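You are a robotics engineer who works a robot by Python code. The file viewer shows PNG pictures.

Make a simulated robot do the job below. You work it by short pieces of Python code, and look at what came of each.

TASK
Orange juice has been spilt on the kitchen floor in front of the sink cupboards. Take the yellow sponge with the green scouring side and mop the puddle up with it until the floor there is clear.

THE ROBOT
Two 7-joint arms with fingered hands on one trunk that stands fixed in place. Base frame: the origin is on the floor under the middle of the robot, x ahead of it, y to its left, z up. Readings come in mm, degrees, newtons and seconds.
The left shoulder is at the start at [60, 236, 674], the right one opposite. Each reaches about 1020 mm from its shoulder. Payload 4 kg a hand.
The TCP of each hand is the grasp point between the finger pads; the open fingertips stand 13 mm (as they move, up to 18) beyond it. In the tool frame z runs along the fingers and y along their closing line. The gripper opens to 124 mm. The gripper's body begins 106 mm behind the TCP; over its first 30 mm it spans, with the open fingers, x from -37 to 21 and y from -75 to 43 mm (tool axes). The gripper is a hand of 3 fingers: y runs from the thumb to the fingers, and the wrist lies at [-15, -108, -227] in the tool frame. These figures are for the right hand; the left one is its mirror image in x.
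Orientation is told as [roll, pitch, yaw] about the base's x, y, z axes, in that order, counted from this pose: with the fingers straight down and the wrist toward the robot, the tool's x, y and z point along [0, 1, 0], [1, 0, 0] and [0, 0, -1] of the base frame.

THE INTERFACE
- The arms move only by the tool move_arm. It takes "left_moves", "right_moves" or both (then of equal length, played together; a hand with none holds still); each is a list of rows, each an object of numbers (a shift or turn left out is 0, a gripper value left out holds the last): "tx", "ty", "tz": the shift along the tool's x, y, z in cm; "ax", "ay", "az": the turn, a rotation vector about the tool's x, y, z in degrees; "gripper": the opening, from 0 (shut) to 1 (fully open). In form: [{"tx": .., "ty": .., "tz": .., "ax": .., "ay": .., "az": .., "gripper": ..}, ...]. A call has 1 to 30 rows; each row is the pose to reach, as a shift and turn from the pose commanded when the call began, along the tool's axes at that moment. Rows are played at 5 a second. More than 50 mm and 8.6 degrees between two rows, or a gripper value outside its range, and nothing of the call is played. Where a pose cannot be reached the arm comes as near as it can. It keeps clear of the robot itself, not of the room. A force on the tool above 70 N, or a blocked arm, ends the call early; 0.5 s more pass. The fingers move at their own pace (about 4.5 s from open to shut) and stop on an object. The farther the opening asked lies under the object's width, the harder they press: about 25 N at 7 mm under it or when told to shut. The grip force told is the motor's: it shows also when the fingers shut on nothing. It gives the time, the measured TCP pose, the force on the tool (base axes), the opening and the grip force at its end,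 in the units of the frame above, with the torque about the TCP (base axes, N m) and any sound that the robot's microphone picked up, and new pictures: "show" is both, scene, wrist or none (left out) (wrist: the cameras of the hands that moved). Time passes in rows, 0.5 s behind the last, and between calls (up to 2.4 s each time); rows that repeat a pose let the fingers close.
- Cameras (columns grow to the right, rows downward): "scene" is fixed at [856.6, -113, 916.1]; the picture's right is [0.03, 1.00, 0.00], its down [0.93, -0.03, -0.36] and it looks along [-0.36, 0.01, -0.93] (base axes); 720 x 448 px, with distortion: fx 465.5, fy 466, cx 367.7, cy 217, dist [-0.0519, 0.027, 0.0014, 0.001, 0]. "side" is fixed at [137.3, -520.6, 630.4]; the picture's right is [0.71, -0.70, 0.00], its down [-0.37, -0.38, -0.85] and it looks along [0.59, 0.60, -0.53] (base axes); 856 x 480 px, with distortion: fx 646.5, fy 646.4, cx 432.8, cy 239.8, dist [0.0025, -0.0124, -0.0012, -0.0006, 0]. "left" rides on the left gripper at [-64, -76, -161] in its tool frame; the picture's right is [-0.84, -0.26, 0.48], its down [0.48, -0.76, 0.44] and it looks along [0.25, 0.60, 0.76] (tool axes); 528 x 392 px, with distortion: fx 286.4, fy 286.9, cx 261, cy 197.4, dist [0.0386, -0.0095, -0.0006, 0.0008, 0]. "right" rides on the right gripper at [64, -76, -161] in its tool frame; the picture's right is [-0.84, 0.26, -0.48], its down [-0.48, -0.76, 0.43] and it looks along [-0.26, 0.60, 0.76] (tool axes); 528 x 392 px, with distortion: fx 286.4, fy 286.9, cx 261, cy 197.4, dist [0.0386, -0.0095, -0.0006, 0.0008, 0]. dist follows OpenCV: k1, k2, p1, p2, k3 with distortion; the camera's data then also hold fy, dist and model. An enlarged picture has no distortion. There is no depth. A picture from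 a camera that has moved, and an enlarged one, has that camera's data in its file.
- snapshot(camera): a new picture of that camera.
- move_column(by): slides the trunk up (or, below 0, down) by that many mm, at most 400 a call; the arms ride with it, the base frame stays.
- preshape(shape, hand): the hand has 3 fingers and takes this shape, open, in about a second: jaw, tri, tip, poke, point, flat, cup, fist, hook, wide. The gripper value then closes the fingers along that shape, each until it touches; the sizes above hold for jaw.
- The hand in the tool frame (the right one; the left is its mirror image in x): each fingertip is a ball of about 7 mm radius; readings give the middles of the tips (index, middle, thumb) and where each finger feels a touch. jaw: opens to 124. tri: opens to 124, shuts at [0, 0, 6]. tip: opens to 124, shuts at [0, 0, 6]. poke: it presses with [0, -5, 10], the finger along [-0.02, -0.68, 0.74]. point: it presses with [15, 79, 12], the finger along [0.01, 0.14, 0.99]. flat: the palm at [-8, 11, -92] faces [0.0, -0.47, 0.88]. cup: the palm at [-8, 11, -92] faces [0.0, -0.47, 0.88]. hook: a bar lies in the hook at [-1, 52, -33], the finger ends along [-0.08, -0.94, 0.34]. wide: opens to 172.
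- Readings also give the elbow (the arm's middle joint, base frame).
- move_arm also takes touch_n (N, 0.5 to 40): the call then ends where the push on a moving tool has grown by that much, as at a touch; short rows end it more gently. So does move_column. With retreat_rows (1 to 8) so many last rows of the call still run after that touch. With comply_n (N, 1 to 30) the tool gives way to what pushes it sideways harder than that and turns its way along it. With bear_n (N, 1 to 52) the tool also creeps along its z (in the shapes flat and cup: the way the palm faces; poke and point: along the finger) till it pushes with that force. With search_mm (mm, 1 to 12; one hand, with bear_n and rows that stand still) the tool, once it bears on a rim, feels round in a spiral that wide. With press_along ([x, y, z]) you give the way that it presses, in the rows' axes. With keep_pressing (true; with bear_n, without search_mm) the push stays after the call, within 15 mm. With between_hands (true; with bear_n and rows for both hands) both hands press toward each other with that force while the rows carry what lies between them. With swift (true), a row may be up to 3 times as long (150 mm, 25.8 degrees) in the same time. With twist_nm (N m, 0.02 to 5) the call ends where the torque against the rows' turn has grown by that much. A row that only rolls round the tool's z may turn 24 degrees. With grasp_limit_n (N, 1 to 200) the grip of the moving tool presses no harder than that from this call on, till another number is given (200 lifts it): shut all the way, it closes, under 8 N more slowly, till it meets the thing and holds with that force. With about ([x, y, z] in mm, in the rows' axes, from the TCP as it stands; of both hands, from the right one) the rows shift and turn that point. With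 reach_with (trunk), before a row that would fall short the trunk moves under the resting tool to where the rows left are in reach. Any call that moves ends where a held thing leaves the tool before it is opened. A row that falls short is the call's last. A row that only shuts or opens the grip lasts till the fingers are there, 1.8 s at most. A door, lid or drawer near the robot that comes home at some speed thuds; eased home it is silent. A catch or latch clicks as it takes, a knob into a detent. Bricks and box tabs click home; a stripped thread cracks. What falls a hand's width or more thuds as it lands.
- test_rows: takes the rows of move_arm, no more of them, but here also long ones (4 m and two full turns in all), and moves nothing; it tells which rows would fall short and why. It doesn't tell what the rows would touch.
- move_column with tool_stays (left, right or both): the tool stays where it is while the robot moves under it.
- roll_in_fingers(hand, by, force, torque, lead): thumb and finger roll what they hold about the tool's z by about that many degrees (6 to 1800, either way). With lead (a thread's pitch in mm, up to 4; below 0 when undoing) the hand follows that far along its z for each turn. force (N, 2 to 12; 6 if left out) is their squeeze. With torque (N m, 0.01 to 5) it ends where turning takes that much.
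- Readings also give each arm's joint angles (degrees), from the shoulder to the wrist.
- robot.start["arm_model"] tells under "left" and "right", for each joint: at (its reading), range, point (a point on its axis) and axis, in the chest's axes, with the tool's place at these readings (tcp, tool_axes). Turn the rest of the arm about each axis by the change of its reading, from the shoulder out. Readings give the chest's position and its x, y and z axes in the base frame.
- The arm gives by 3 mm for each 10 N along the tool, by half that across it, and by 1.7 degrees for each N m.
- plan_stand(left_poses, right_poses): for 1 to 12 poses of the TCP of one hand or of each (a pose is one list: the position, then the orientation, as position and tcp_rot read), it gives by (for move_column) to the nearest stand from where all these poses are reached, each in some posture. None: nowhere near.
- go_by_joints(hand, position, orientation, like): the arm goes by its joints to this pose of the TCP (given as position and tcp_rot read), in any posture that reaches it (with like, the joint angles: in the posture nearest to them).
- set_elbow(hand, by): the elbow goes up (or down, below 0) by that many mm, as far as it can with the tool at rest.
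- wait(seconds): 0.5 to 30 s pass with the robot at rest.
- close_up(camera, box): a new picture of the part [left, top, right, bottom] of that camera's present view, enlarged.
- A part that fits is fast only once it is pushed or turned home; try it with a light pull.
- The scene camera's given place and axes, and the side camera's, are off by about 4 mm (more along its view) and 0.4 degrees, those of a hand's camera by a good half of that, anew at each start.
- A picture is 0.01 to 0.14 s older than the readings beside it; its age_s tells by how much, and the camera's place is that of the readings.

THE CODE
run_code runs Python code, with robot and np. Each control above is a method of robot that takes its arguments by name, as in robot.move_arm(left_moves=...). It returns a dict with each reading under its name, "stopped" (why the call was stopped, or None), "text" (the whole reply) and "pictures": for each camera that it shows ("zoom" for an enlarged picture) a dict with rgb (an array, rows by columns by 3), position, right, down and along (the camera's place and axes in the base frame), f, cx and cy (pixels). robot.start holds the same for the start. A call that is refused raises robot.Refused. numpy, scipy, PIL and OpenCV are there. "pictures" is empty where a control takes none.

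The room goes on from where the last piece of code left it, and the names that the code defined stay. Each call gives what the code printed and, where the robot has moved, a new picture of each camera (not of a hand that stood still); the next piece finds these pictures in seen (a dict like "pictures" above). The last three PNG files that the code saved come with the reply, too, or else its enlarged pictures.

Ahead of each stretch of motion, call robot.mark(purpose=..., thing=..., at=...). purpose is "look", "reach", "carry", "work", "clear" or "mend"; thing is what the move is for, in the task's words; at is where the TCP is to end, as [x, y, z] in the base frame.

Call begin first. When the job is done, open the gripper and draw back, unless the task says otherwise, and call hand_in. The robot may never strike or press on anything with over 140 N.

Request:
begin()

```text
The code runs in /workdir/runs/start0.
clock: 0.0
left_position: [669.5, 175.2, 253.3]
left_tcp_rot: [0.1, 0.0, -0.1]
left_force: [0.0, -0.1, -0.2]
left_wrist_torque: [0.0, 0.02, 0.02]
left_width: 123.7
left_finger_force: 0.0
left_shape: jaw
left_fingertips: [[-8.1, 68.4, 5.1], [9.4, 68.8, 4.4], [0.1, -68.4, 1.9]]
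left_joint angles: [-10.5, 63.6, -16.4, 103.5, 15.7, -23.1, -15.4]
left_elbow: [431.6, 228.7, 828.6]
right_position: [584.8, -385.7, 288.8]
right_tcp_rot: [0.0, 0.1, 0.1]
right_force: [0.4, 0.1, 0.0]
right_wrist_torque: [-0.01, 0.0, -0.05]
right_width: 123.9
right_finger_force: 0.0
right_shape: jaw
right_fingertips: [[7.8, 69.7, 4.9], [-9.4, 69.1, 5.1], [0.1, -69.0, 1.7]]
right_joint angles: [45.6, 48.6, 22.8, 116.2, 20.8, -25.7, -65.6]
right_elbow: [298.7, -522.7, 822.9]
trunk travel left (down, up): [-37.0, 553.0]
chest position: [2.2, -0.4, 673.8]
chest axes: [[1.0, 0.0, -0.0025], [0.0, 1.0, 0.0009], [0.0025, -0.0009, 1.0]]
at 0 s; pictures: scene, right, left, side
```

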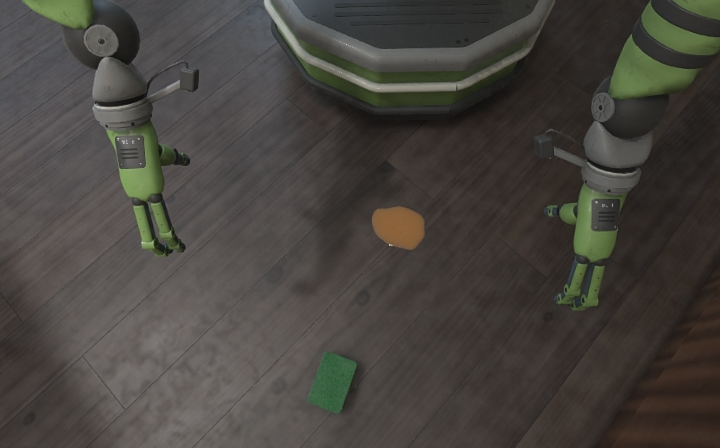

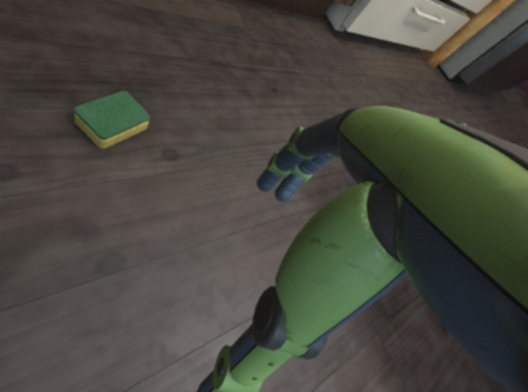

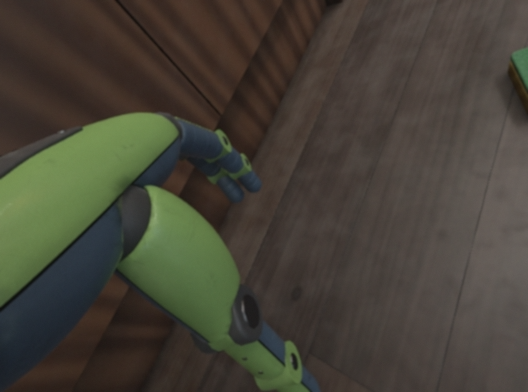

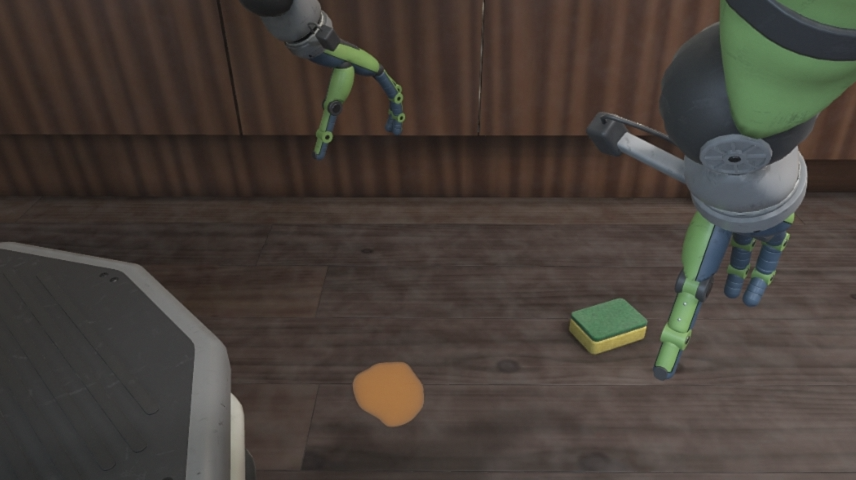

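```python
import cv2
from PIL import Image
print(robot.start.keys())
for k,p in robot.start['pictures'].items():
    print(k,{a:b for a,b in p.items() if a!='rgb'})
print(robot.start['arm_model'])
z1=robot.close_up(camera='scene',box=[280,335,390,430])
z2=robot.close_up(camera='side',box=[550,280,670,370])
z3=robot.close_up(camera='right',box=[55,70,175,165])
for z in (z1,z2,z3):
    p=z['pictures']['zoom'];print(p['rgb'].shape,{a:b for a,b in p.items() if a!='rgb'})
```

```text
dict_keys(['stopped', 'text', 'clock', 'left_position', 'left_tcp_rot', 'left_force', 'left_wrist_torque', 'left_width', 'left_finger_force', 'left_shape', 'left_fingertips', 'left_joint angles', 'left_elbow', 'right_position', 'right_tcp_rot', 'right_force', 'right_wrist_torque', 'right_width', 'right_finger_force', 'right_shape', 'right_fingertips', 'right_joint angles', 'right_elbow', 'trunk travel left (down, up)', 'chest position', 'chest axes', 'pictures', 'arm_model'])
scene {'position': array([ 856.6, -113. ,  916.1]), 'right': array([0.0277, 0.9996, 0.    ]), 'down': array([ 0.9343, -0.0259, -0.3557]), 'along': array([-0.3555,  0.0098, -0.9346]), 'f': 465.5, 'cx': 367.7, 'cy': 217.0, 'fy': 466.0, 'dist': array([-0.0519,  0.027 ,  0.0014,  0.001 ,  0.    ]), 'model': 'radial', 'age_s': 0.064}
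right {'position': array([ 507.6, -322.9,  449.4]), 'right': array([ 0.2573, -0.8375,  0.482 ]), 'down': array([-0.7602, -0.4834, -0.4342]), 'along': array([ 0.5966, -0.2547, -0.761 ]), 'f': 286.4, 'cx': 261.0, 'cy': 197.4, 'fy': 286.9, 'dist': array([ 0.0386, -0.0095, -0.0006,  0.0008,  0.    ]), 'model': 'radial', 'age_s': 0.027}
left {'position': array([592.2, 110.3, 413.9]), 'right': array([-0.256 , -0.837 , -0.4838]), 'down': array([-0.7603,  0.4833, -0.434 ]), 'along': array([ 0.5971,  0.2568, -0.7599]), 'f': 286.4, 'cx': 261.0, 'cy': 197.4, 'fy': 286.9, 'dist': array([ 0.0386, -0.0095, -0.0006,  0.0008,  0.    ]), 'model': 'radial', 'age_s': 0.023}
side {'position': array([ 137.3, -520.6,  630.4]), 'right': array([ 0.7144, -0.6998,  0.    ]), 'down': array([-0.374 , -0.3817, -0.8452]), 'along': array([ 0.5915,  0.6038, -0.5344]), 'f': 646.5, 'cx': 432.8, 'cy': 239.8, 'fy': 646.4, 'dist': array([ 0.0025, -0.0124, -0.0012, -0.0006,  0.    ]), 'model': 'radial', 'age_s': 0.116}
{'left': {'at': [-10.54, 63.56, -16.4, 103.5, 15.72, -23.09, -15.38], 'range': [[-129.0, 129.0], [-84.0, 118.0], [-147.0, 147.0], [2.0, 147.0], [-164.0, 164.0], [-115.0, 115.0], [-172.0, 172.0]], 'point': [[58.7, 177.0, -161.4], [58.3, 236.2, 0.2], [163.2, 236.1, 57.1], [426.5, 231.6, 155.4], [494.7, 218.1, 51.3], [559.2, 191.7, -191.4], [601.5, 191.6, -247.2]], 'axis': [[-0.0023, 0.3437, 0.9391], [0.1838, 0.9232, -0.3375], [-0.8791, 0.0008, -0.4766], [0.0522, 0.9942, -0.0945], [-0.2553, 0.1048, 0.9612], [-0.2113, 0.964, -0.1612], [-0.6049, 0.0006, 0.7963]], 'slides': [False, False, False, False, False, False, False], 'tcp': [667.7, 176.4, -417.7], 'tool_axes': [[-0.0001, 1.0, -0.0008], [1.0, 0.0001, 0.0039], [0.0039, -0.0008, -1.0]]}, 'right': {'at': [45.65, 48.6, 22.78, 116.15, 20.83, -25.74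, -65.59], 'range': [[-129.0, 129.0], [-84.0, 118.0], [-147.0, 147.0], [2.0, 147.0], [-164.0, 164.0], [-115.0, 115.0], [-172.0, 172.0]], 'point': [[58.7, -176.1, -161.1], [58.3, -235.0, 0.6], [120.7, -322.1, 53.0], [294.1, -522.1, 147.6], [372.5, -499.5, 52.7], [474.0, -399.8, -156.0], [516.4, -399.9, -211.7]], 'axis': [[0.0023, 0.3421, -0.9397], [0.7145, 0.6569, 0.2409], [0.5233, -0.7302, 0.4392], [0.4789, 0.6784, 0.5572], [0.402, 0.3948, -0.8262], [0.7252, 0.4136, 0.5505], [0.6049, -0.0007, -0.7963]], 'slides': [False, False, False, False, False, False, False], 'tcp': [582.5, -384.9, -382.3], 'tool_axes': [[0.0, 1.0, -0.0008], [1.0, 0.0, 0.0039], [0.0039, -0.0008, -1.0]]}}
(450, 720, 3) {'position': array([ 856.6, -113. ,  916.1]), 'right': array([0.0277, 0.9996, 0.    ]), 'down': array([ 0.9343, -0.0259, -0.3557]), 'along': array([-0.3555,  0.0098, -0.9346]), 'f': 2164.6, 'cx': 514.1, 'cy': -549.3, 'age_s': 0.064}
(479, 856, 3) {'position': array([ 137.3, -520.6,  630.4]), 'right': array([ 0.7144, -0.6998,  0.    ]), 'down': array([-0.374 , -0.3817, -0.8452]), 'along': array([ 0.5915,  0.6038, -0.5344]), 'f': 3433.2, 'cx': -513.9, 'cy': -213.7, 'age_s': 0.116}
(393, 528, 3) {'position': array([ 507.6, -322.9,  449.4]), 'right': array([ 0.2573, -0.8375,  0.482 ]), 'down': array([-0.7602, -0.4834, -0.4342]), 'along': array([ 0.5966, -0.2547, -0.761 ]), 'f': 1195.4, 'cx': 864.9, 'cy': 525.2, 'age_s': 0.027}
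at 0 s; pictures: 002_zoom.png, 003_zoom.png, 004_zoom.png
```

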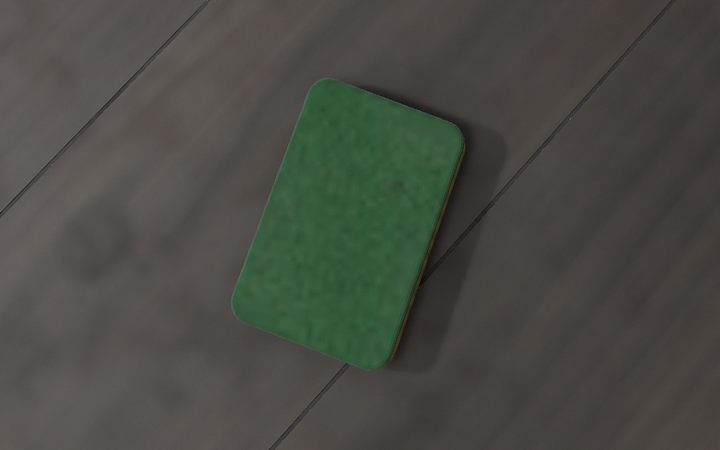

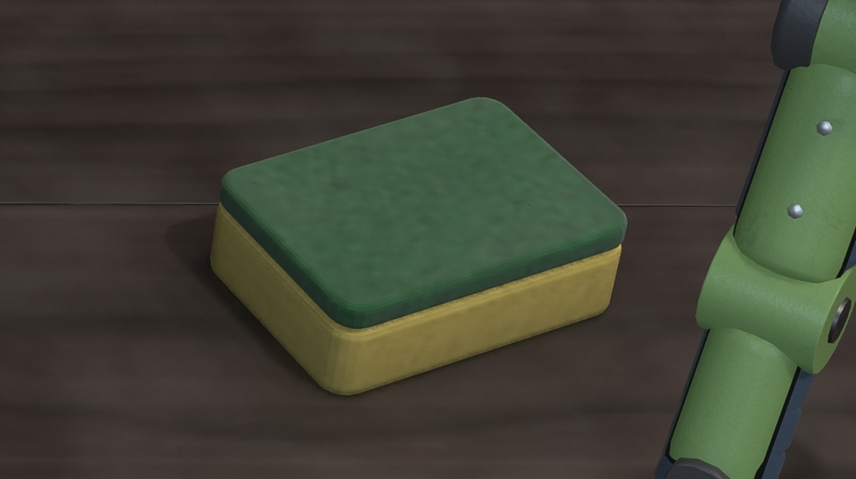

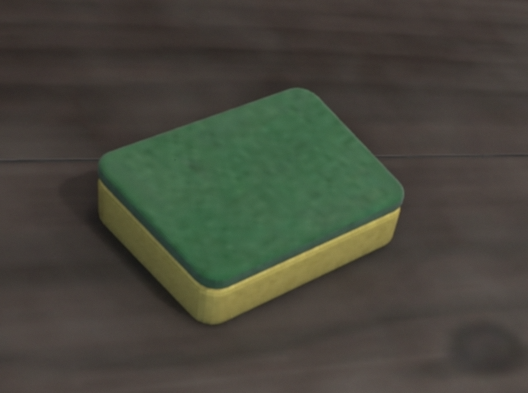

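```python
def ray(p,u,v):
    if 'dist' in p:
        K=np.array([[p['f'],0,p['cx']],[0,p['fy'],p['cy']],[0,0,1]])
        x,y=cv2.undistortPoints(np.array([[[u,v]]],float),K,np.array(p['dist']))[0,0]
    else: x,y=(u-p['cx'])/p['f'],(v-p['cy'])/p['f']
    d=p['along']+x*p['right']+y*p['down']
    return np.array(p['position']),d/np.linalg.norm(d)
def onz(p,u,v,z=0):
    o,d=ray(p,u,v);return o+d*(z-o[2])/d[2]
def tri(*rs):
    A=sum(np.eye(3)-np.outer(d,d) for o,d in rs);b=sum((np.eye(3)-np.outer(d,d))@o for o,d in rs)
    X=np.linalg.solve(A,b);return X,[np.linalg.norm(np.cross(X-o,d)) for o,d in rs]
def proj(p,X):
    X=np.atleast_2d(X)-p['position'];c=np.stack([X@p['right'],X@p['down'],X@p['along']],1)
    K=np.array([[p['f'],0,p['cx']],[0,p.get('fy',p['f']),p['cy']],[0,0,1]])
    return cv2.projectPoints(c,np.zeros(3),np.zeros(3),K,np.array(p.get('dist',np.zeros(5))))[0][:,0]
np.set_printoptions(precision=1,suppress=True)
P=[z['pictures']['zoom'] for z in (z1,z2,z3)]
def green(p):
    h=cv2.cvtColor(np.ascontiguousarray(p['rgb']),cv2.COLOR_RGB2HSV)
    m=((h[...,0]>50)&(h[...,0]<85)&(h[...,1]>70)&(h[...,2]>20)).astype(np.uint8)
    c=max(cv2.findContours(m,cv2.RETR_EXTERNAL,cv2.CHAIN_APPROX_NONE)[0],key=cv2.contourArea)[:,0]
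    return c
for z in (20,25,30,35):
  for p in P:
    c=green(p);pts=np.array([onz(p,u,v,z)[:2] for u,v in c],np.float32)
    print(z,np.round(np.hstack(cv2.minAreaRect(pts)),1))
for p,(a,b,c) in ((P[1],((345,395),(352,329),(355,308))),(P[2],((211,324),(212,289),(212,282)))):
    B=onz(p,*a);print(B)
    for q in (b,c):
        print(tri(ray(p,*q),(B,np.array([0,0,1.]))))
z4=robot.close_up(camera='scene',box=[340,180,460,275])
z5=robot.close_up(camera='side',box=[310,345,470,445])
def orange(p):
    h=cv2.cvtColor(np.ascontiguousarray(p['rgb']),cv2.COLOR_RGB2HSV)
    m=((h[...,0]>8)&(h[...,0]<20)&(h[...,1]>110)&(h[...,2]>110)).astype(np.uint8)
    return max(cv2.findContours(m,cv2.RETR_EXTERNAL,cv2.CHAIN_APPROX_NONE)[0],key=cv2.contourArea)[:,0]
pud=[]
for z in (z4,z5):
    p=z['pictures']['zoom'];pts=np.array([onz(p,u,v,0)[:2] for u,v in orange(p)],np.float32);pud.append(pts)
    print(pts.min(0),pts.max(0),pts.mean(0),cv2.contourArea(pts),cv2.minAreaRect(pts))
```

```text
20 [ 835.2 -177.    64.8   95.1   68.8]
20 [ 845.1 -170.3   69.9  100.1   69. ]
20 [ 841.8 -172.6   67.9   99.1   68.9]
25 [ 835.4 -176.6   64.5   94.6   68.8]
25 [ 839.3 -173.2   69.3   99.3   69. ]
25 [ 837.9 -174.3   67.2   97.9   68.9]
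30 [ 835.5 -176.3   64.1   94.    68.8]
30 [ 833.5 -176.    68.7   98.5   69. ]
30 [ 834.  -176.1   66.4   96.7   68.9]
35 [ 835.6 -175.9   63.8   93.5   68.8]
35 [ 827.7 -178.9   68.2   97.6   69. ]
35 [ 830.1 -177.8   65.6   95.6   68.9]
[ 785.8 -188.     0. ]
(array([ 785.5, -187.4,   22.9]), [np.float64(0.5971617865525763), np.float64(0.5971617865524561)])
(array([ 785.5, -187.4,   30.2]), [np.float64(0.6871842205531281), np.float64(0.6871842205532847)])
[ 783.3 -188.4    0. ]
(array([ 783.1, -187.9,   23.3]), [np.float64(0.5080822162382558), np.float64(0.5080822162381787)])
(array([ 783. , -187.8,   27.7]), [np.float64(0.6376231948260505), np.float64(0.6376231948261596)])
[488.2 -92.9] [578.7  11.2] [531.3 -39.6] 7183.541753109053 ((530.034423828125, -41.586177825927734), (108.81610870361328, 84.55484008789062), 74.63084411621094)
[488.5 -90.9] [578.6  13.2] [529. -39.] 7039.566849452891 ((529.4340209960938, -39.66624450683594), (108.89521026611328, 82.84078979492188), 73.82636260986328)
at 0 s; pictures: 005_zoom.png, 006_zoom.png
```

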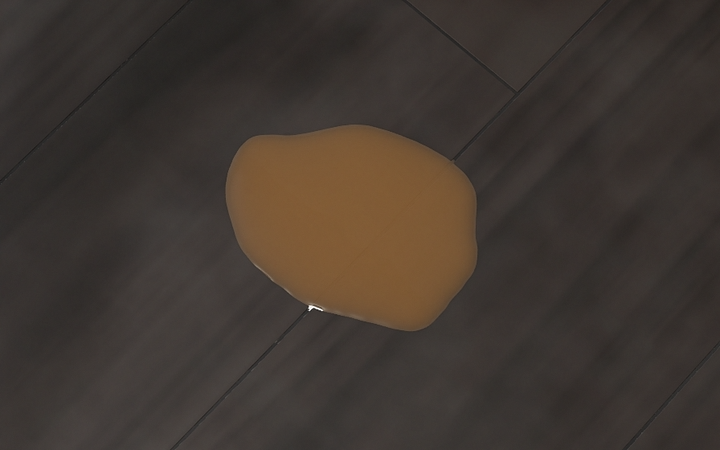

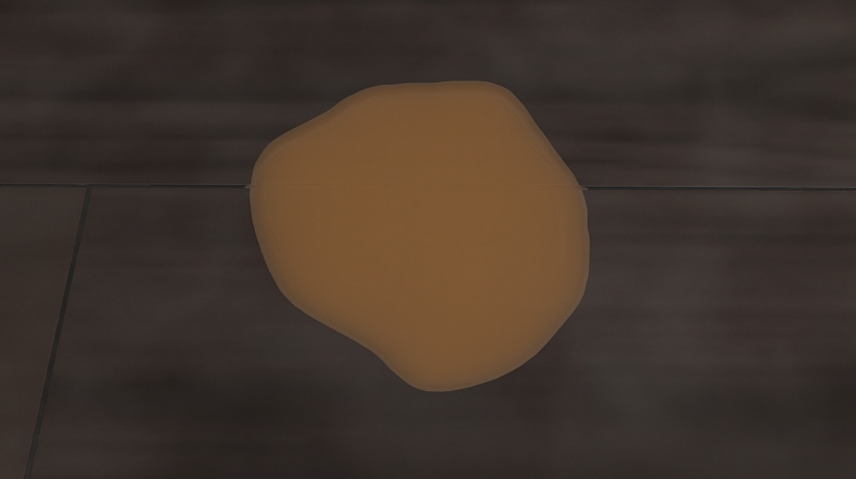

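```python
from scipy.spatial.transform import Rotation as Rot, Slerp
R0=np.array([[0,1,0],[1,0,0],[0,0,-1.]]).T
def Rm(rpy): return Rot.from_euler('xyz',rpy,degrees=True).as_matrix()@R0
def rpy(R): return Rot.from_matrix(R@R0.T).as_euler('xyz',degrees=True)
def rv(v): return Rot.from_rotvec(v,degrees=True).as_matrix()
def row(p0,Ra,p,R,g=None):
    t=Ra.T@(np.array(p)-p0)/10;a=Rot.from_matrix(Ra.T@R).as_rotvec(degrees=True)
    r=dict(zip(('tx','ty','tz','ax','ay','az'),map(float,[*t,*a])))
    if g is not None:r['gripper']=float(g)
    return r
S=np.array([835.3,-176.2,0]);L=np.array([np.cos(np.radians(-21.2)),np.sin(np.radians(-21.2)),0])
p0=np.array(robot.start['right_position']);Ra=Rm(robot.start['right_tcp_rot'])
for name,R in [('long%d'%t,Rm([0,0,-21.2])@rv([-t,0,0])) for t in (0,4,8,12)]+[('short%d'%t,Rm([0,0,68.8])@rv([0,-t,0])) for t in (0,15,25,30,35,40,45)]:
    p=S+[0,0,24]
    print(name,R[:,2],rpy(R),'wrist',p+R@[-15,-108,-227])
    print('  ',robot.plan_stand(right_poses=[[*map(float,p),*map(float,rpy(R))]])['text'])
    print('  ',robot.test_rows(right_moves=[row(p0,Ra,p,R)])['text'])
```

```text
long0 [ 0.  0. -1.] [  0.    0.  -21.2] wrist [ 729.2 -151.1  251. ]
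   by: None
   right hand would fall short: row 1 (row 1: joint 2 at its end (1 is at the shoulder); short by 25.0 mm and 1.0 degrees; no clear posture reaches the last pose from here; with reach_with the robot looks for a place from which the rows are in reach)
right fingertips at the last pose, as now bent (base frame): [[902.0, -194.0, 20.0], [896.0, -210.0, 20.0], [771.0, -151.0, 23.0]]
long4 [ 0.1 -0.  -1. ] [ -0.   -4.  -21.2] wrist [ 714.7 -145.5  242.9]
   by: None
   right hand would fall short: row 1 (row 1: joint 2 at its end (1 is at the shoulder); short by 17.0 mm and 1.0 degrees; no clear posture reaches the last pose from here; with reach_with the robot looks for a place from which the rows are in reach)
right fingertips at the last pose, as now bent (base frame): [[902.0, -194.0, 25.0], [896.0, -210.0, 25.0], [771.0, -151.0, 18.0]]
long8 [ 0.1 -0.1 -1. ] [  0.   -8.  -21.2] wrist [ 700.7 -140.1  233.8]
   by: None
   right hand would fall short: row 1 (row 1: joint 2 at its end (1 is at the shoulder); short by 12.0 mm and 1.0 degrees; no clear posture reaches the last pose from here; with reach_with the robot looks for a place from which the rows are in reach)
right fingertips at the last pose, as now bent (base frame): [[902.0, -194.0, 30.0], [896.0, -210.0, 30.0], [772.0, -151.0, 13.0]]
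long12 [ 0.2 -0.1 -1. ] [ -0.  -12.  -21.2] wrist [ 687.4 -134.9  223.6]
   by: None
   right hand would fall short: row 1 (row 1: joint 2 at its end (1 is at the shoulder); short by 7.0 mm and 0.0 degrees; no clear posture reaches the last pose from here; with reach_with the robot looks for a place from which the rows are in reach)
right fingertips at the last pose, as now bent (base frame): [[902.0, -194.0, 34.0], [895.0, -209.0, 34.0], [772.0, -152.0, 8.0]]
short0 [ 0.  0. -1.] [ 0.   0.  68.8] wrist [ 810.2 -282.3  251. ]
   by: None
   right hand would fall short: row 1 (row 1: the arm is stretched; short by 85.0 mm and 14.0 degrees; no clear posture reaches the last pose from here; with reach_with the robot looks for a place from which the rows are in reach)
right fingertips at the last pose, as now bent (base frame): [[853.0, -109.0, 20.0], [868.0, -115.0, 20.0], [810.0, -240.0, 23.0]]
short15 [ 0.2 -0.1 -1. ] [-15.    0.   68.8] wrist [ 755.  -260.9  247.1]
   by: None
   right hand would fall short: row 1 (row 1: the arm is stretched; short by 45.0 mm and 7.0 degrees; no clear posture reaches the last pose from here; with reach_with the robot looks for a place from which the rows are in reach)
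right fingertips at the last pose, as now bent (base frame): [[854.0, -109.0, 18.0], [869.0, -115.0, 22.0], [810.0, -241.0, 23.0]]
short25 [ 0.4 -0.2 -0.9] [-25.    0.   68.8] wrist [ 719.5 -247.1  236.1]
   by: None
   right hand would fall short: row 1 (row 1: the arm is stretched; short by 21.0 mm and 4.0 degrees; no clear posture reaches the last pose from here; with reach_with the robot looks for a place from which the rows are in reach)
right fingertips at the last pose, as now bent (base frame): [[855.0, -110.0, 17.0], [870.0, -116.0, 24.0], [811.0, -241.0, 23.0]]
short30 [ 0.5 -0.2 -0.9] [-30.    0.   68.8] wrist [ 702.5 -240.5  228.1]
   by: None
   right hand would fall short: row 1 (row 1: joint 2 at its end (1 is at the shoulder); short by 10.0 mm and 2.0 degrees; no clear posture reaches the last pose from here; with reach_with the robot looks for a place from which the rows are in reach)
right fingertips at the last pose, as now bent (base frame): [[856.0, -110.0, 17.0], [870.0, -116.0, 25.0], [811.0, -241.0, 23.0]]
short35 [ 0.5 -0.2 -0.8] [-35.   -0.   68.8] wrist [ 686.3 -234.3  218.6]
   by: None
   every row is in reach
right fingertips at the last pose, as now bent (base frame): [[857.0, -110.0, 16.0], [870.0, -116.0, 26.0], [811.0, -241.0, 23.0]]
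short40 [ 0.6 -0.2 -0.8] [-40.    0.   68.8] wrist [ 670.9 -228.3  207.5]
   by: None
   every row is in reach
right fingertips at the last pose, as now bent (base frame): [[857.0, -111.0, 16.0], [869.0, -115.0, 27.0], [811.0, -241.0, 23.0]]
short45 [ 0.7 -0.3 -0.7] [-45.    0.   68.8] wrist [ 656.5 -222.7  195.1]
   by: None
   every row is in reach
right fingertips at the last pose, as now bent (base frame): [[858.0, -111.0, 16.0], [869.0, -115.0, 28.0], [811.0, -241.0, 23.0]]
at 0 s; pictures: scene, side
```

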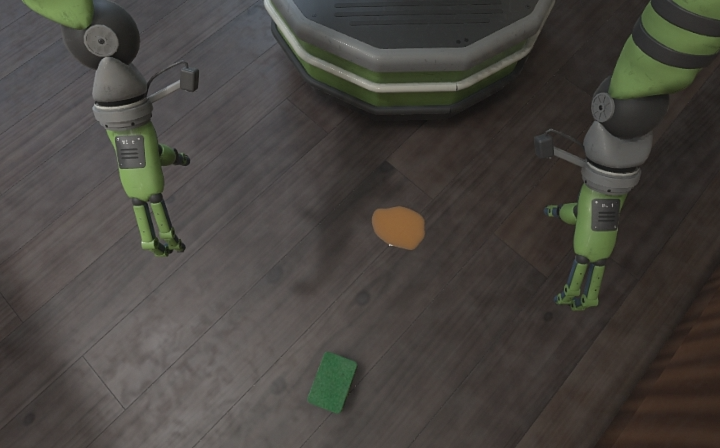

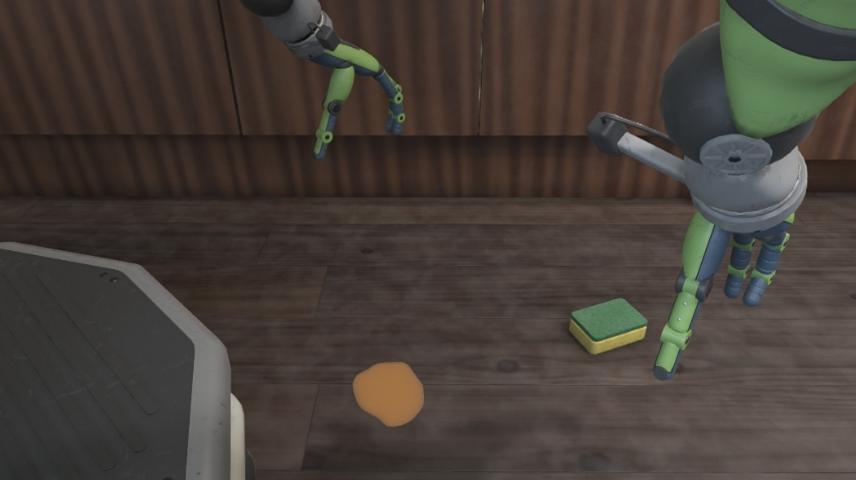

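```python
from scipy.optimize import least_squares
M=robot.start['arm_model']['right']
CH=np.array(robot.start['chest position']);CA=np.array(robot.start['chest axes']).T
lo,hi=np.array(M['range']).T
def fk(q,dz=0):
    R=np.eye(3);t=np.zeros(3);pts=[]
    for i in range(7):
        a=np.array(M['axis'][i]);pt=np.array(M['point'][i])
        pts.append(R@pt+t)
        Ri=rv(a/np.linalg.norm(a)*(q[i]-M['at'][i]))
        t=R@(pt-Ri@pt)+t;R=R@Ri
    p=CA@(R@M['tcp']+t)+CH+[0,0,dz]
    return p,CA@R@np.array(M['tool_axes']).T,(CA@np.array(pts).T).T+CH+[0,0,dz]
def ik(p,R,q0,dz=0,m=3):
    def f(q):
        pp,RR,_=fk(q,dz)
        return np.r_[pp-p,4*Rot.from_matrix(RR@R.T).as_rotvec(degrees=True),0.02*(q-q0)]
    s=least_squares(f,np.clip(q0,lo+m+.1,hi-m-.1),bounds=(lo+m,hi-m))
    return s.x,np.linalg.norm(s.fun[:3]),np.linalg.norm(s.fun[3:6])/4
q0=np.array(M['at'])
print(fk(q0))
for dz in (0,-35):
  for name,R in [('long%d'%t,Rm([0,0,-21.2])@rv([-t,0,0])) for t in (0,4,8)]+[('short%d'%t,Rm([0,0,68.8])@rv([0,-t,0])) for t in (20,25,30,35,40,45)]:
    q,e,ea=ik(S+[0,0,24],R,q0,dz)
    print(dz,name,q,round(e,1),round(ea,1),fk(q,dz)[2][3])
```

```text
(array([ 583.7, -385. ,  289.7]), array([[-0.,  1.,  0.],
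       [ 1., -0.,  0.],
       [ 0.,  0., -1.]]), array([[  60.5, -176.4,  512.4],
       [  60.5, -235.4,  674. ],
       [ 123. , -322.5,  726.2],
       [ 296.7, -522.6,  820.2],
       [ 374.8, -499.9,  725.1],
       [ 475.8, -400.1,  516.3],
       [ 518.1, -400.1,  460.4]]))
0 long0 [   6.5  115.     1.8   16.2   99.1  -23.7 -103.4] 17.9 2.4 [ 402.2 -200.7  469.9]
0 long4 [  6.2 115.    1.2  18.2  87.1 -23.5 -91.1] 13.6 1.7 [ 402.3 -199.7  470.3]
0 long8 [  6.  115.    0.8  20.4  74.2 -24.4 -78.2] 10.2 1.1 [ 402.4 -198.9  470.6]
0 short20 [  14.9  115.    10.9   11.9   21.7   28.1 -119.8] 21.5 3.3 [ 395.  -241.8  455.6]
0 short25 [  14.1  115.     3.7   13.5   36.2   25.  -129.5] 14.4 1.9 [ 394.6 -241.9  454.9]
0 short30 [  14.3  115.     3.6   15.5   45.2   21.6 -141.1] 7.8 0.9 [ 394.3 -242.9  454.6]
0 short35 [  12.   115.   -10.4   18.2 -102.6  -20.9   18.8] 2.3 0.2 [ 395.6 -239.3  456.4]
0 short40 [  8.2 114.6 -24.8  24.1 -66.6 -23.7  -4.2] 0.2 0.0 [ 401.5 -229.1  465.9]
0 short45 [ 10.8 113.1 -11.9  28.3 -59.5 -23.2 -28.3] 0.1 0.0 [ 403.4 -239.1  468.9]
-35 long0 [   8.1  115.    27.8   12.9   81.8  -30.6 -113.2] 3.6 0.6 [ 405.3 -195.8  441.1]
-35 long4 [ 12.3 113.9  40.3  21.4  54.  -33.5 -99.7] 0.1 0.0 [ 409.3 -218.1  445. ]
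-35 long8 [ 13.5 111.1  32.7  29.2  45.8 -34.8 -84.2] 0.1 0.0 [ 414.6 -234.7  453.9]
-35 short20 [  14.8  112.8   18.8   11.8    8.2   31.5 -112.9] 8.0 1.4 [ 404.3 -243.7  435.6]
-35 short25 [  16.1  112.    22.9   15.9    6.5   26.2 -118.3] 0.2 0.0 [ 406.  -251.8  439. ]
-35 short30 [  21.9  108.1   32.5   30.5   -3.9   14.1 -122. ] 0.1 0.0 [ 409.6 -292.5  453.4]
-35 short35 [  5.8 104.9 -19.8  37.  -73.5 -24.   -0.2] 0.1 0.0 [ 431.8 -236.2  491.5]
-35 short40 [ 12.1 103.3  -2.3  41.  -67.5 -19.4 -28.4] 0.1 0.0 [ 429.8 -266.7  489.7]
-35 short45 [ 16.6 103.8   7.7  43.4 -57.1 -19.5 -53.1] 0.0 0.0 [ 423.3 -286.1  479.4]
at 0 s; pictures: none, as the robot has not moved
```

```python
sc,sd=seen['scene'],seen['side']
print('screws',tri(ray(sc,462,41),ray(sd,109,277)))
for z in (200,250,280):
    print(z,[onz(sc,u,v,z) for u,v in ((383,66),(462,68),(530,35),(302,38))],[onz(sd,u,v,z) for u,v in ((137,264),(225,348))])
for name,Rg in (('long4',Rm([0,0,-21.2])@rv([-4,0,0])),('short30',Rm([0,0,68.8])@rv([0,-30,0]))):
    q=q0.copy();sl=Slerp([0,1],Rot.from_matrix([Ra,Rg]))
    for s in np.linspace(0,1,15):
        q,e,ea=ik(p0+(S+[0,0,26]-p0)*s,sl(s).as_matrix(),q,-36)
    print(name,q,e)
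    for yaw in (0,20,45,70,95):
        qq=q.copy()
        for s in np.linspace(0,1,15):
            qq,e,ea=ik(S+(np.array([530,-40,0])-S)*s+[0,0,26],rv([0,0,yaw*s])@Rg,qq,-36)
        print('  ',yaw,qq,round(e,1),'elbow',fk(qq,-36)[2][3],'wrist',fk(qq,-36)[2][5])
```

```text
screws (array([273.3,  72.4, 258. ]), [np.float64(1.325130649945527), np.float64(1.3251306499455284)])
200 [array([279.8, -68.2, 200. ]), array([288. ,  80.9, 200. ]), array([210.8, 223.4, 200. ]), array([ 207.6, -223.3,  200. ])] [array([327.9, 170.6, 200. ]), array([327.9, -33.7, 200. ])]
250 [array([320.1, -71.3, 250. ]), array([327.7,  67.4, 250. ]), array([255.9, 199.9, 250. ]), array([ 252.9, -215.6,  250. ])] [array([305.8,  90.3, 250. ]), array([305.7, -90.3, 250. ])]
280 [array([344.2, -73.2, 280. ]), array([351.5,  59.2, 280. ]), array([283. , 185.8, 280. ]), array([ 280.1, -211. ,  280. ])] [array([292.5,  42.1, 280. ]), array([ 292.4, -124.2,  280. ])]
long4 [ 10.3 111.3  26.3  23.6  65.1 -31.6 -95.3] 0.027359362170056047
   0 [ 13.  100.1  21.9  96.2  30.5 -75.7 -37.4] 0.0 elbow [ 439.  -266.8  513.8] wrist [409.7  -9.6 244.6]
   20 [ 17.4  97.3  19.7 100.   16.8 -66.1 -48.3] 0.0 elbow [ 436.3 -302.8  520.3] wrist [406.5 -52.5 244.6]
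   45 [ 23.6  94.2  19.2 100.8   2.3 -48.5 -63.4] 0.0 elbow [ 426.6 -349.5  525.7] wrist [ 423.4 -103.5  244.6]
   70 [ 28.3  92.4  21.   97.1  -6.6 -25.9 -79.4] 0.0 elbow [ 415.6 -381.9  527.9] wrist [ 460.2 -142.6  244.7]
   95 [ 28.3  91.9  22.1  89.5  -8.9  -1.5 -95.9] 0.0 elbow [ 416.5 -382.4  531.6] wrist [ 510.1 -162.5  244.7]
short30 [  24.   108.6   39.7   31.9  -21.7   14.  -111.7] 0.011136533018713592
   0 [  26.7   97.1   19.4  102.   -10.9  -46.4 -110.2] 0.0 elbow [ 414.8 -359.7  501.6] wrist [ 397.5 -104.   229.9]
   20 [  30.7   94.3   19.8   99.7  -22.9  -26.4 -116.2] 0.0 elbow [ 405.8 -390.8  510.6] wrist [ 427.4 -145.4  229.9]
   45 [  37.1   94.9   26.7   92.4  -36.4    3.1 -126. ] 0.0 elbow [ 384.7 -421.5  496.9] wrist [ 481.6 -178.9  229.9]
   70 [  37.8   98.3   33.8   81.2  -40.1   32.2 -142.4] 0.0 elbow [ 381.2 -412.3  478.3] wrist [ 544.8 -186.3  229.9]
   95 [  31.1  101.8   36.3   67.2  -41.5   56.5 -158.9] 0.0 elbow [ 400.4 -363.9  471.8] wrist [ 605.3 -166.4  229.9]
at 0 s; pictures: none, as the robot has not moved
```

```python
z6=robot.close_up(camera='side',box=[270,20,450,170])
z7=robot.close_up(camera='scene',box=[250,0,570,140])
z8=robot.close_up(camera='side',box=[560,90,856,390])
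```

```text
at 0 s; pictures: 030_zoom.png, 031_zoom.png, 032_zoom.png
```

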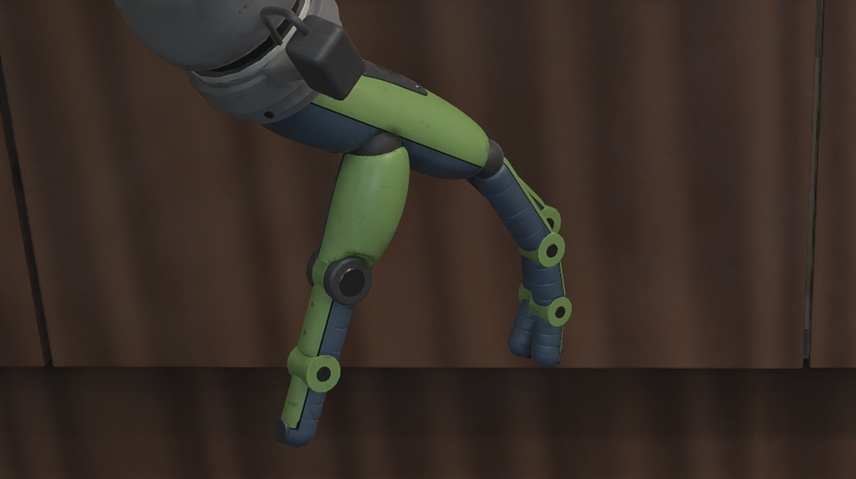

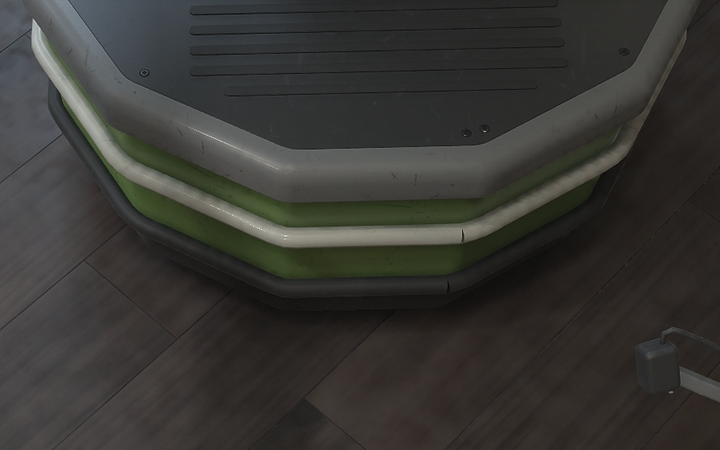

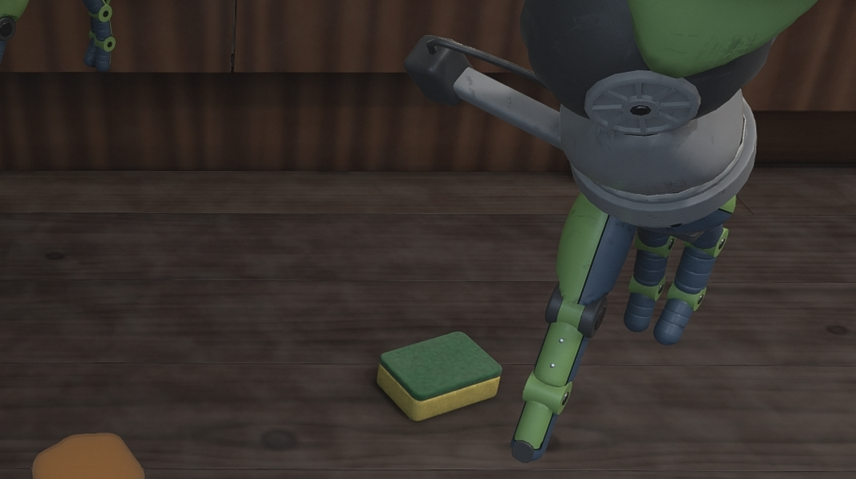

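```python
p=z6['pictures']['zoom'];pl=np.array(robot.start['left_position'])
def ony(p,u,v,y):
    o,d=ray(p,u,v);return o+d*(y-o[1])/d[1]
for n,(u,v),y in (('thumb base',(378,150),170),('mcp',(338,275),173),('ip',(314,371),175),('tip',(298,428),175),('f base',(488,162),167),('pip',(543,248),167),('dip',(549,310),167),('ftip',(546,350),167)):
    print(n,ony(p,u,v,y)-pl)
p=z7['pictures']['zoom']
for n,a,b in (('rim',(287,197),(483,197)),('white',(284,238),(468,235)),('dark',(283,289),(450,286))):
    for z in range(0,300,5):
        A,B=onz(p,*a,z),onz(p,*b,z)
        if A[1]+B[1]<0: print(n,A,B);break
# cupboard plinth
print(onz(sd,100,198),onz(sd,560,198))
```

```text
thumb base [-20.5  -5.2 110.9]
mcp [-44.   -2.2  61.8]
ip [-59.4  -0.2  22.1]
tip [-70.5  -0.2  -1.1]
f base [36.  -8.2 94. ]
pip [66.2 -8.2 47.3]
dip [68.7 -8.2 16.6]
ftip [66.1 -8.2 -2.5]
rim [312.5 -79.8 230. ] [316.9  79.  230. ]
white [304.4 -80.8 165. ] [305.8  79.9 165. ]
dark [299.9 -80.1  80. ] [301.   78.9  80. ]
[463.1 777.2  -0. ] [1130.9  124.2    0. ]
at 0 s; pictures: none, as the robot has not moved
```

```python
def st(r):
    global cur,last
    last=r;cur=(np.array(r['right_position']),Rm(r['right_tcp_rot']))
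    print('\n'.join(l for l in r['text'].split('\n') if not l.startswith('left') and not l.startswith('chest a')))
def ease(n): 
    t=np.arange(1,n+1)/n;return (1-np.cos(np.pi*t))/2
def bez(c,s):
    c=[np.array(x,float) for x in c]
    while len(c)>1:c=[a+(b-a)*s for a,b in zip(c,c[1:])]
    return c[0]
def curve(ctrl,R1,n,g=None):
    pa,Ra=cur;sl=Slerp([0,1],Rot.from_matrix([Ra,R1]))
    return [row(pa,Ra,bez([pa]+ctrl,s),sl(s).as_matrix(),g) for s in ease(n)]
Rg=Rm([0,0,-21.2])@rv([-5,0,0])
robot.mark(purpose='reach',thing='sponge',at=[835,-176,25])
st(robot.move_column(by=-36))
rows=curve([S+[-40,-30,190],S+[0,0,130],S+[0,0,62]],Rg,20)
t=robot.test_rows(right_moves=rows+[row(*cur,S+[0,0,24],Rg)]);print(t['text'])
if 'every row is in reach' in t['text']:
    st(robot.move_arm(right_moves=rows))
    za=robot.close_up(camera='side',box=[520,230,720,370]);zb=robot.close_up(camera='scene',box=[250,310,420,440])
```

```text
clock: 1.2
right_position: [584.1, -384.8, 252.1]
right_tcp_rot: [0.0, 0.1, 0.1]
right_force: [-0.1, -0.7, -0.6]
right_wrist_torque: [0.0, -0.02, 0.02]
right_width: 123.9
right_finger_force: 0.0
right_shape: jaw
right_fingertips: [[7.8, 69.7, 4.9], [-9.4, 69.1, 5.1], [0.1, -69.0, 1.7]]
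right_joint angles: [45.6, 48.7, 22.8, 116.1, 20.9, -25.7, -65.6]
right_elbow: [297.4, -525.8, 783.7]
trunk travel left (down, up): [-1.0, 589.0]
chest position: [2.5, -1.1, 639.9]
every row is in reach
right fingertips at the last pose, as now bent (base frame): [[903.0, -195.0, 27.0], [897.0, -211.0, 27.0], [772.0, -152.0, 17.0]]
clock: 6.6
right_position: [836.7, -176.1, 64.0]
right_tcp_rot: [0.1, -4.9, -21.1]
right_force: [0.2, -0.4, -0.6]
right_wrist_torque: [0.01, -0.04, 0.03]
right_width: 124.0
right_finger_force: 0.0
right_shape: jaw
right_fingertips: [[7.8, 69.7, 4.9], [-9.4, 69.1, 5.1], [0.1, -69.0, 1.7]]
right_joint angles: [9.0, 100.0, 14.7, 41.3, 63.8, -32.9, -79.3]
right_elbow: [440.7, -247.6, 522.2]
right joints allow a turn about the tool's z of: [20.0, -30.0]
trunk travel left (down, up): [-1.0, 589.0]
chest position: [2.0, -0.1, 637.1]
at 7 s; pictures: scene, right, left, side, 036_zoom.png, 037_zoom.png
```

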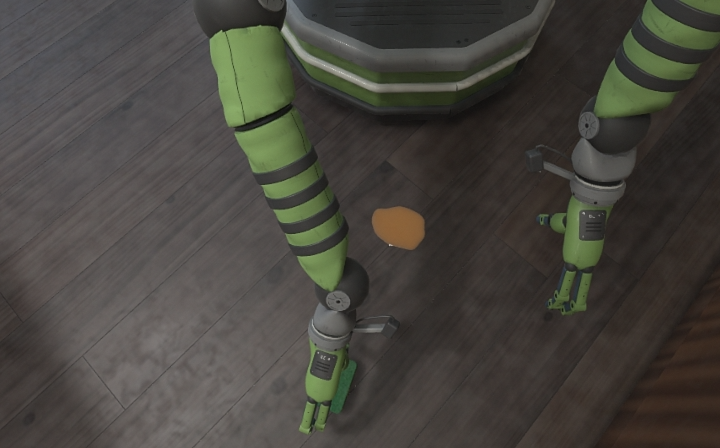

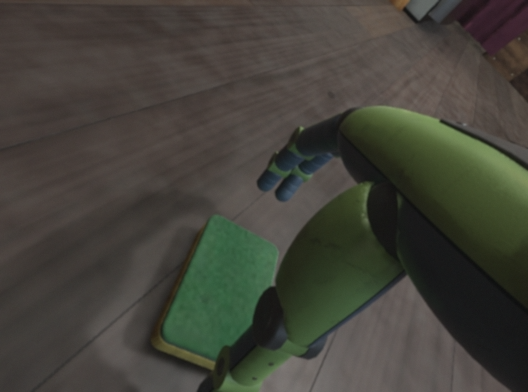

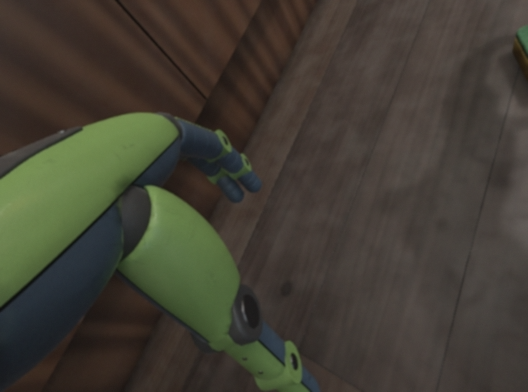

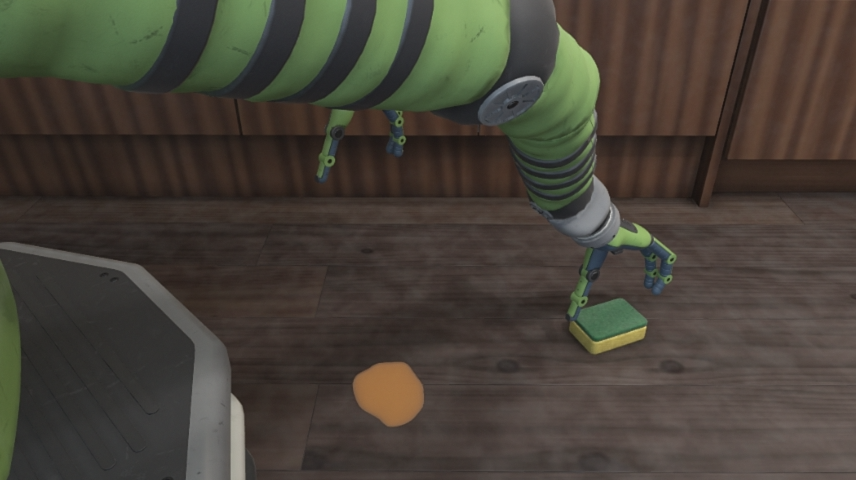

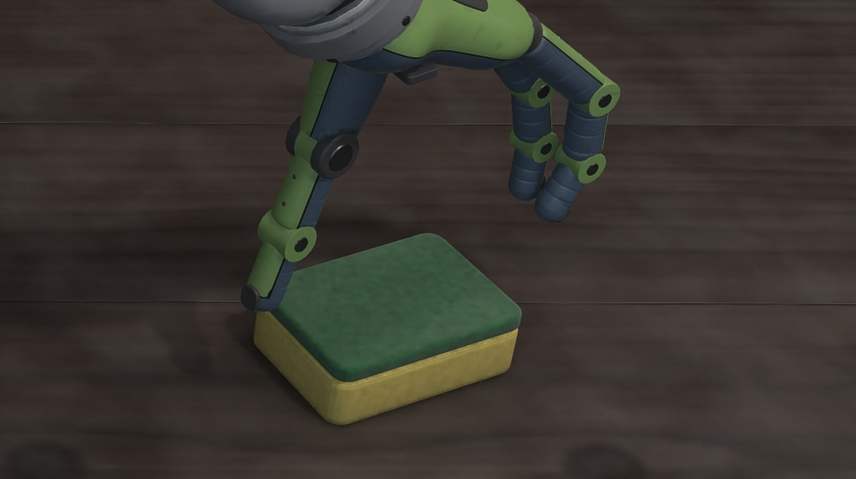

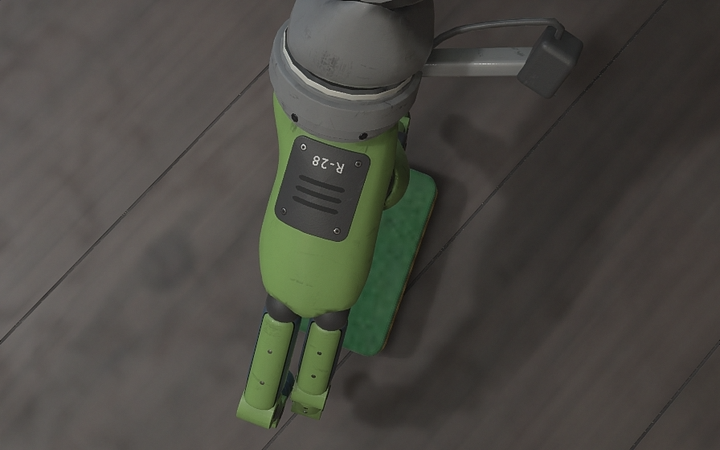

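```python
W=np.array([-L[1],L[0],0])
def rect(C,Lx,Wx,z): return np.array([C+Lx*a*47+Wx*b*32+[0,0,z] for a,b in ((1,1),(1,-1),(-1,-1),(-1,1))])
zz=robot.close_up(camera='right',box=[110,150,380,392])['pictures']['zoom']
for n,p in (('a',zz),('b',za['pictures']['zoom'])):
    im=np.ascontiguousarray(p['rgb']).copy()
    for z in (0,30):cv2.polylines(im,[proj(p,rect(S,L,W,z)).round().astype(np.int32)],True,(255,0,0),1)
    for t in last['right_fingertips']:
        cv2.circle(im,tuple(map(int,proj(p,cur[0]+cur[1]@t)[0].round())),3,(255,255,0),-1)
    Image.fromarray(im).save(n+'.png')
```

```text
at 7 s; pictures: a.png, b.png
```

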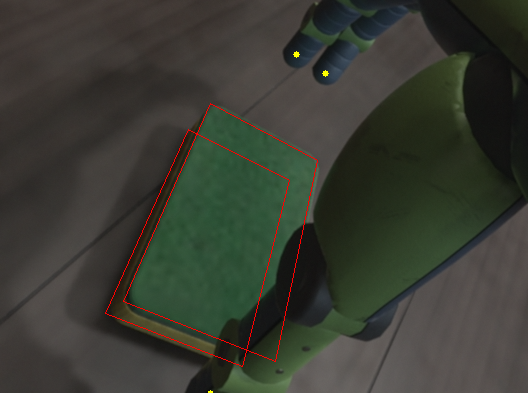

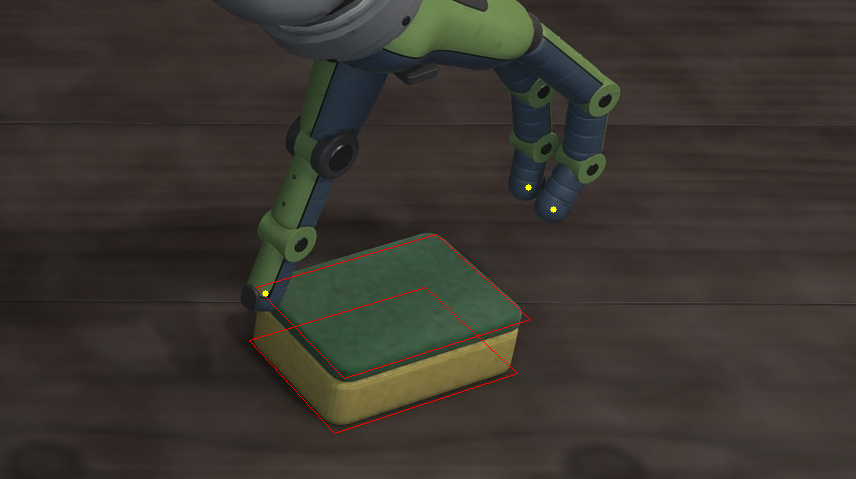

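```python
G=S-2*L+[0,0,24]
robot.mark(purpose='reach',thing='sponge',at=G.round().tolist())
rows=curve([G],Rg,6)
rows+= [dict(rows[-1],gripper=0.62)]*2
st(robot.move_arm(right_moves=rows,grasp_limit_n=20))
za=robot.close_up(camera='side',box=[520,250,700,370])
```

```text
clock: 10.2
right_position: [832.7, -176.9, 23.6]
right_tcp_rot: [-0.1, -5.1, -21.4]
right_force: [0.0, -0.7, 3.2]
right_mean force: [-0.97, 1.08, 3.86]
right_wrist_torque: [-0.01, 0.07, -0.01]
right_width: 68.1
right_finger_force: 2.7
right_shape: jaw
right_fingertips: [[6.7, 37.4, 5.2], [-8.9, 40.5, 5.3], [-0.9, -43.6, 5.9]]
right_joint angles: [8.8, 108.4, 15.8, 28.8, 67.3, -30.5, -85.7]
right_elbow: [423.3, -225.0, 468.1]
right joints allow a turn about the tool's z of: [10.0, -30.0]
trunk travel left (down, up): [-1.0, 589.0]
chest position: [1.8, -0.1, 637.1]
at 10 s; pictures: scene, right, side, 041_zoom.png
```

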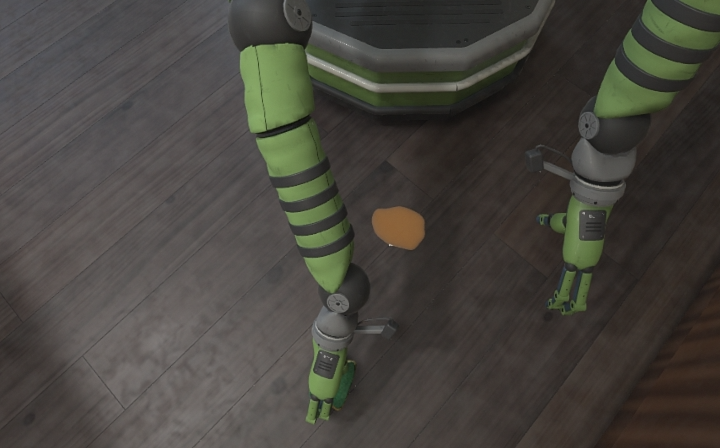

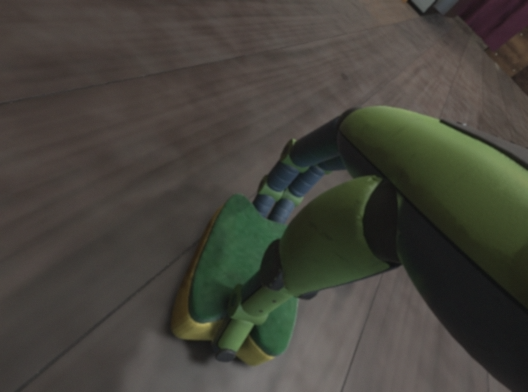

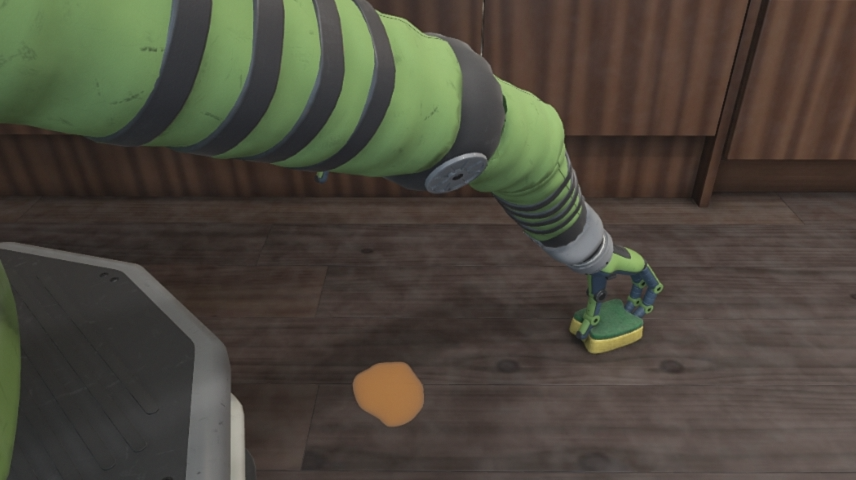

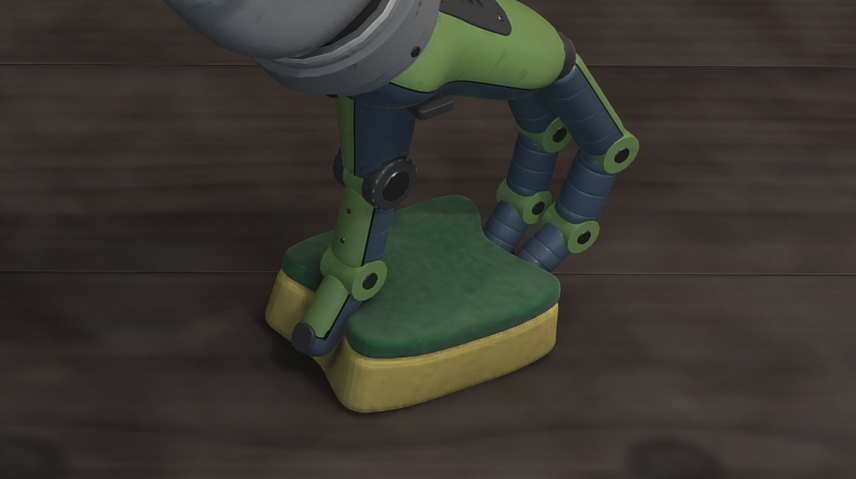

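```python
Gp,GR=cur
C=np.array([530,-40.5,0]);Rw=Rm([0,0,72])@rv([-5,0,0])
U=np.array([np.cos(np.radians(72)),np.sin(np.radians(72)),0]);V=np.array([U[1],-U[0],0])
A=C+42*V-20*U
robot.mark(purpose='carry',thing='sponge',at=(A+[0,0,48]).round().tolist())
rows=curve([Gp+[0,0,110],A+[60,-25,110],A+[0,0,48]],Rw,22)
t=robot.test_rows(right_moves=rows);print(t['text'])
if 'every row is in reach' in t['text']:
    st(robot.move_arm(right_moves=rows))
    za=robot.close_up(camera='side',box=[330,310,530,440]);zb=robot.close_up(camera='scene',box=[330,180,460,290])
```

```text
every row is in reach
right fingertips at the last pose, as now bent (base frame): [[568.0, -34.0, 46.0], [584.0, -36.0, 46.0], [550.0, -113.0, 38.0]]
clock: 15.1
right_position: [562.9, -72.7, 46.3]
right_tcp_rot: [-0.1, -4.9, 71.9]
right_force: [0.2, 0.9, 0.8]
right_wrist_torque: [-0.01, 0.0, 0.03]
right_width: 74.1
right_finger_force: 0.9
right_shape: jaw
right_fingertips: [[8.0, 38.8, 4.5], [-9.1, 39.1, 4.9], [0.1, -47.7, 4.3]]
right_joint angles: [31.3, 88.8, 24.4, 88.3, -16.0, 2.8, -89.0]
right_elbow: [408.6, -405.4, 547.5]
right joints allow a turn about the tool's z of: [360.0, -150.0]
trunk travel left (down, up): [-1.0, 589.0]
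chest position: [1.3, 0.2, 637.8]
at 15 s; pictures: scene, right, side, 045_zoom.png, 046_zoom.png
```

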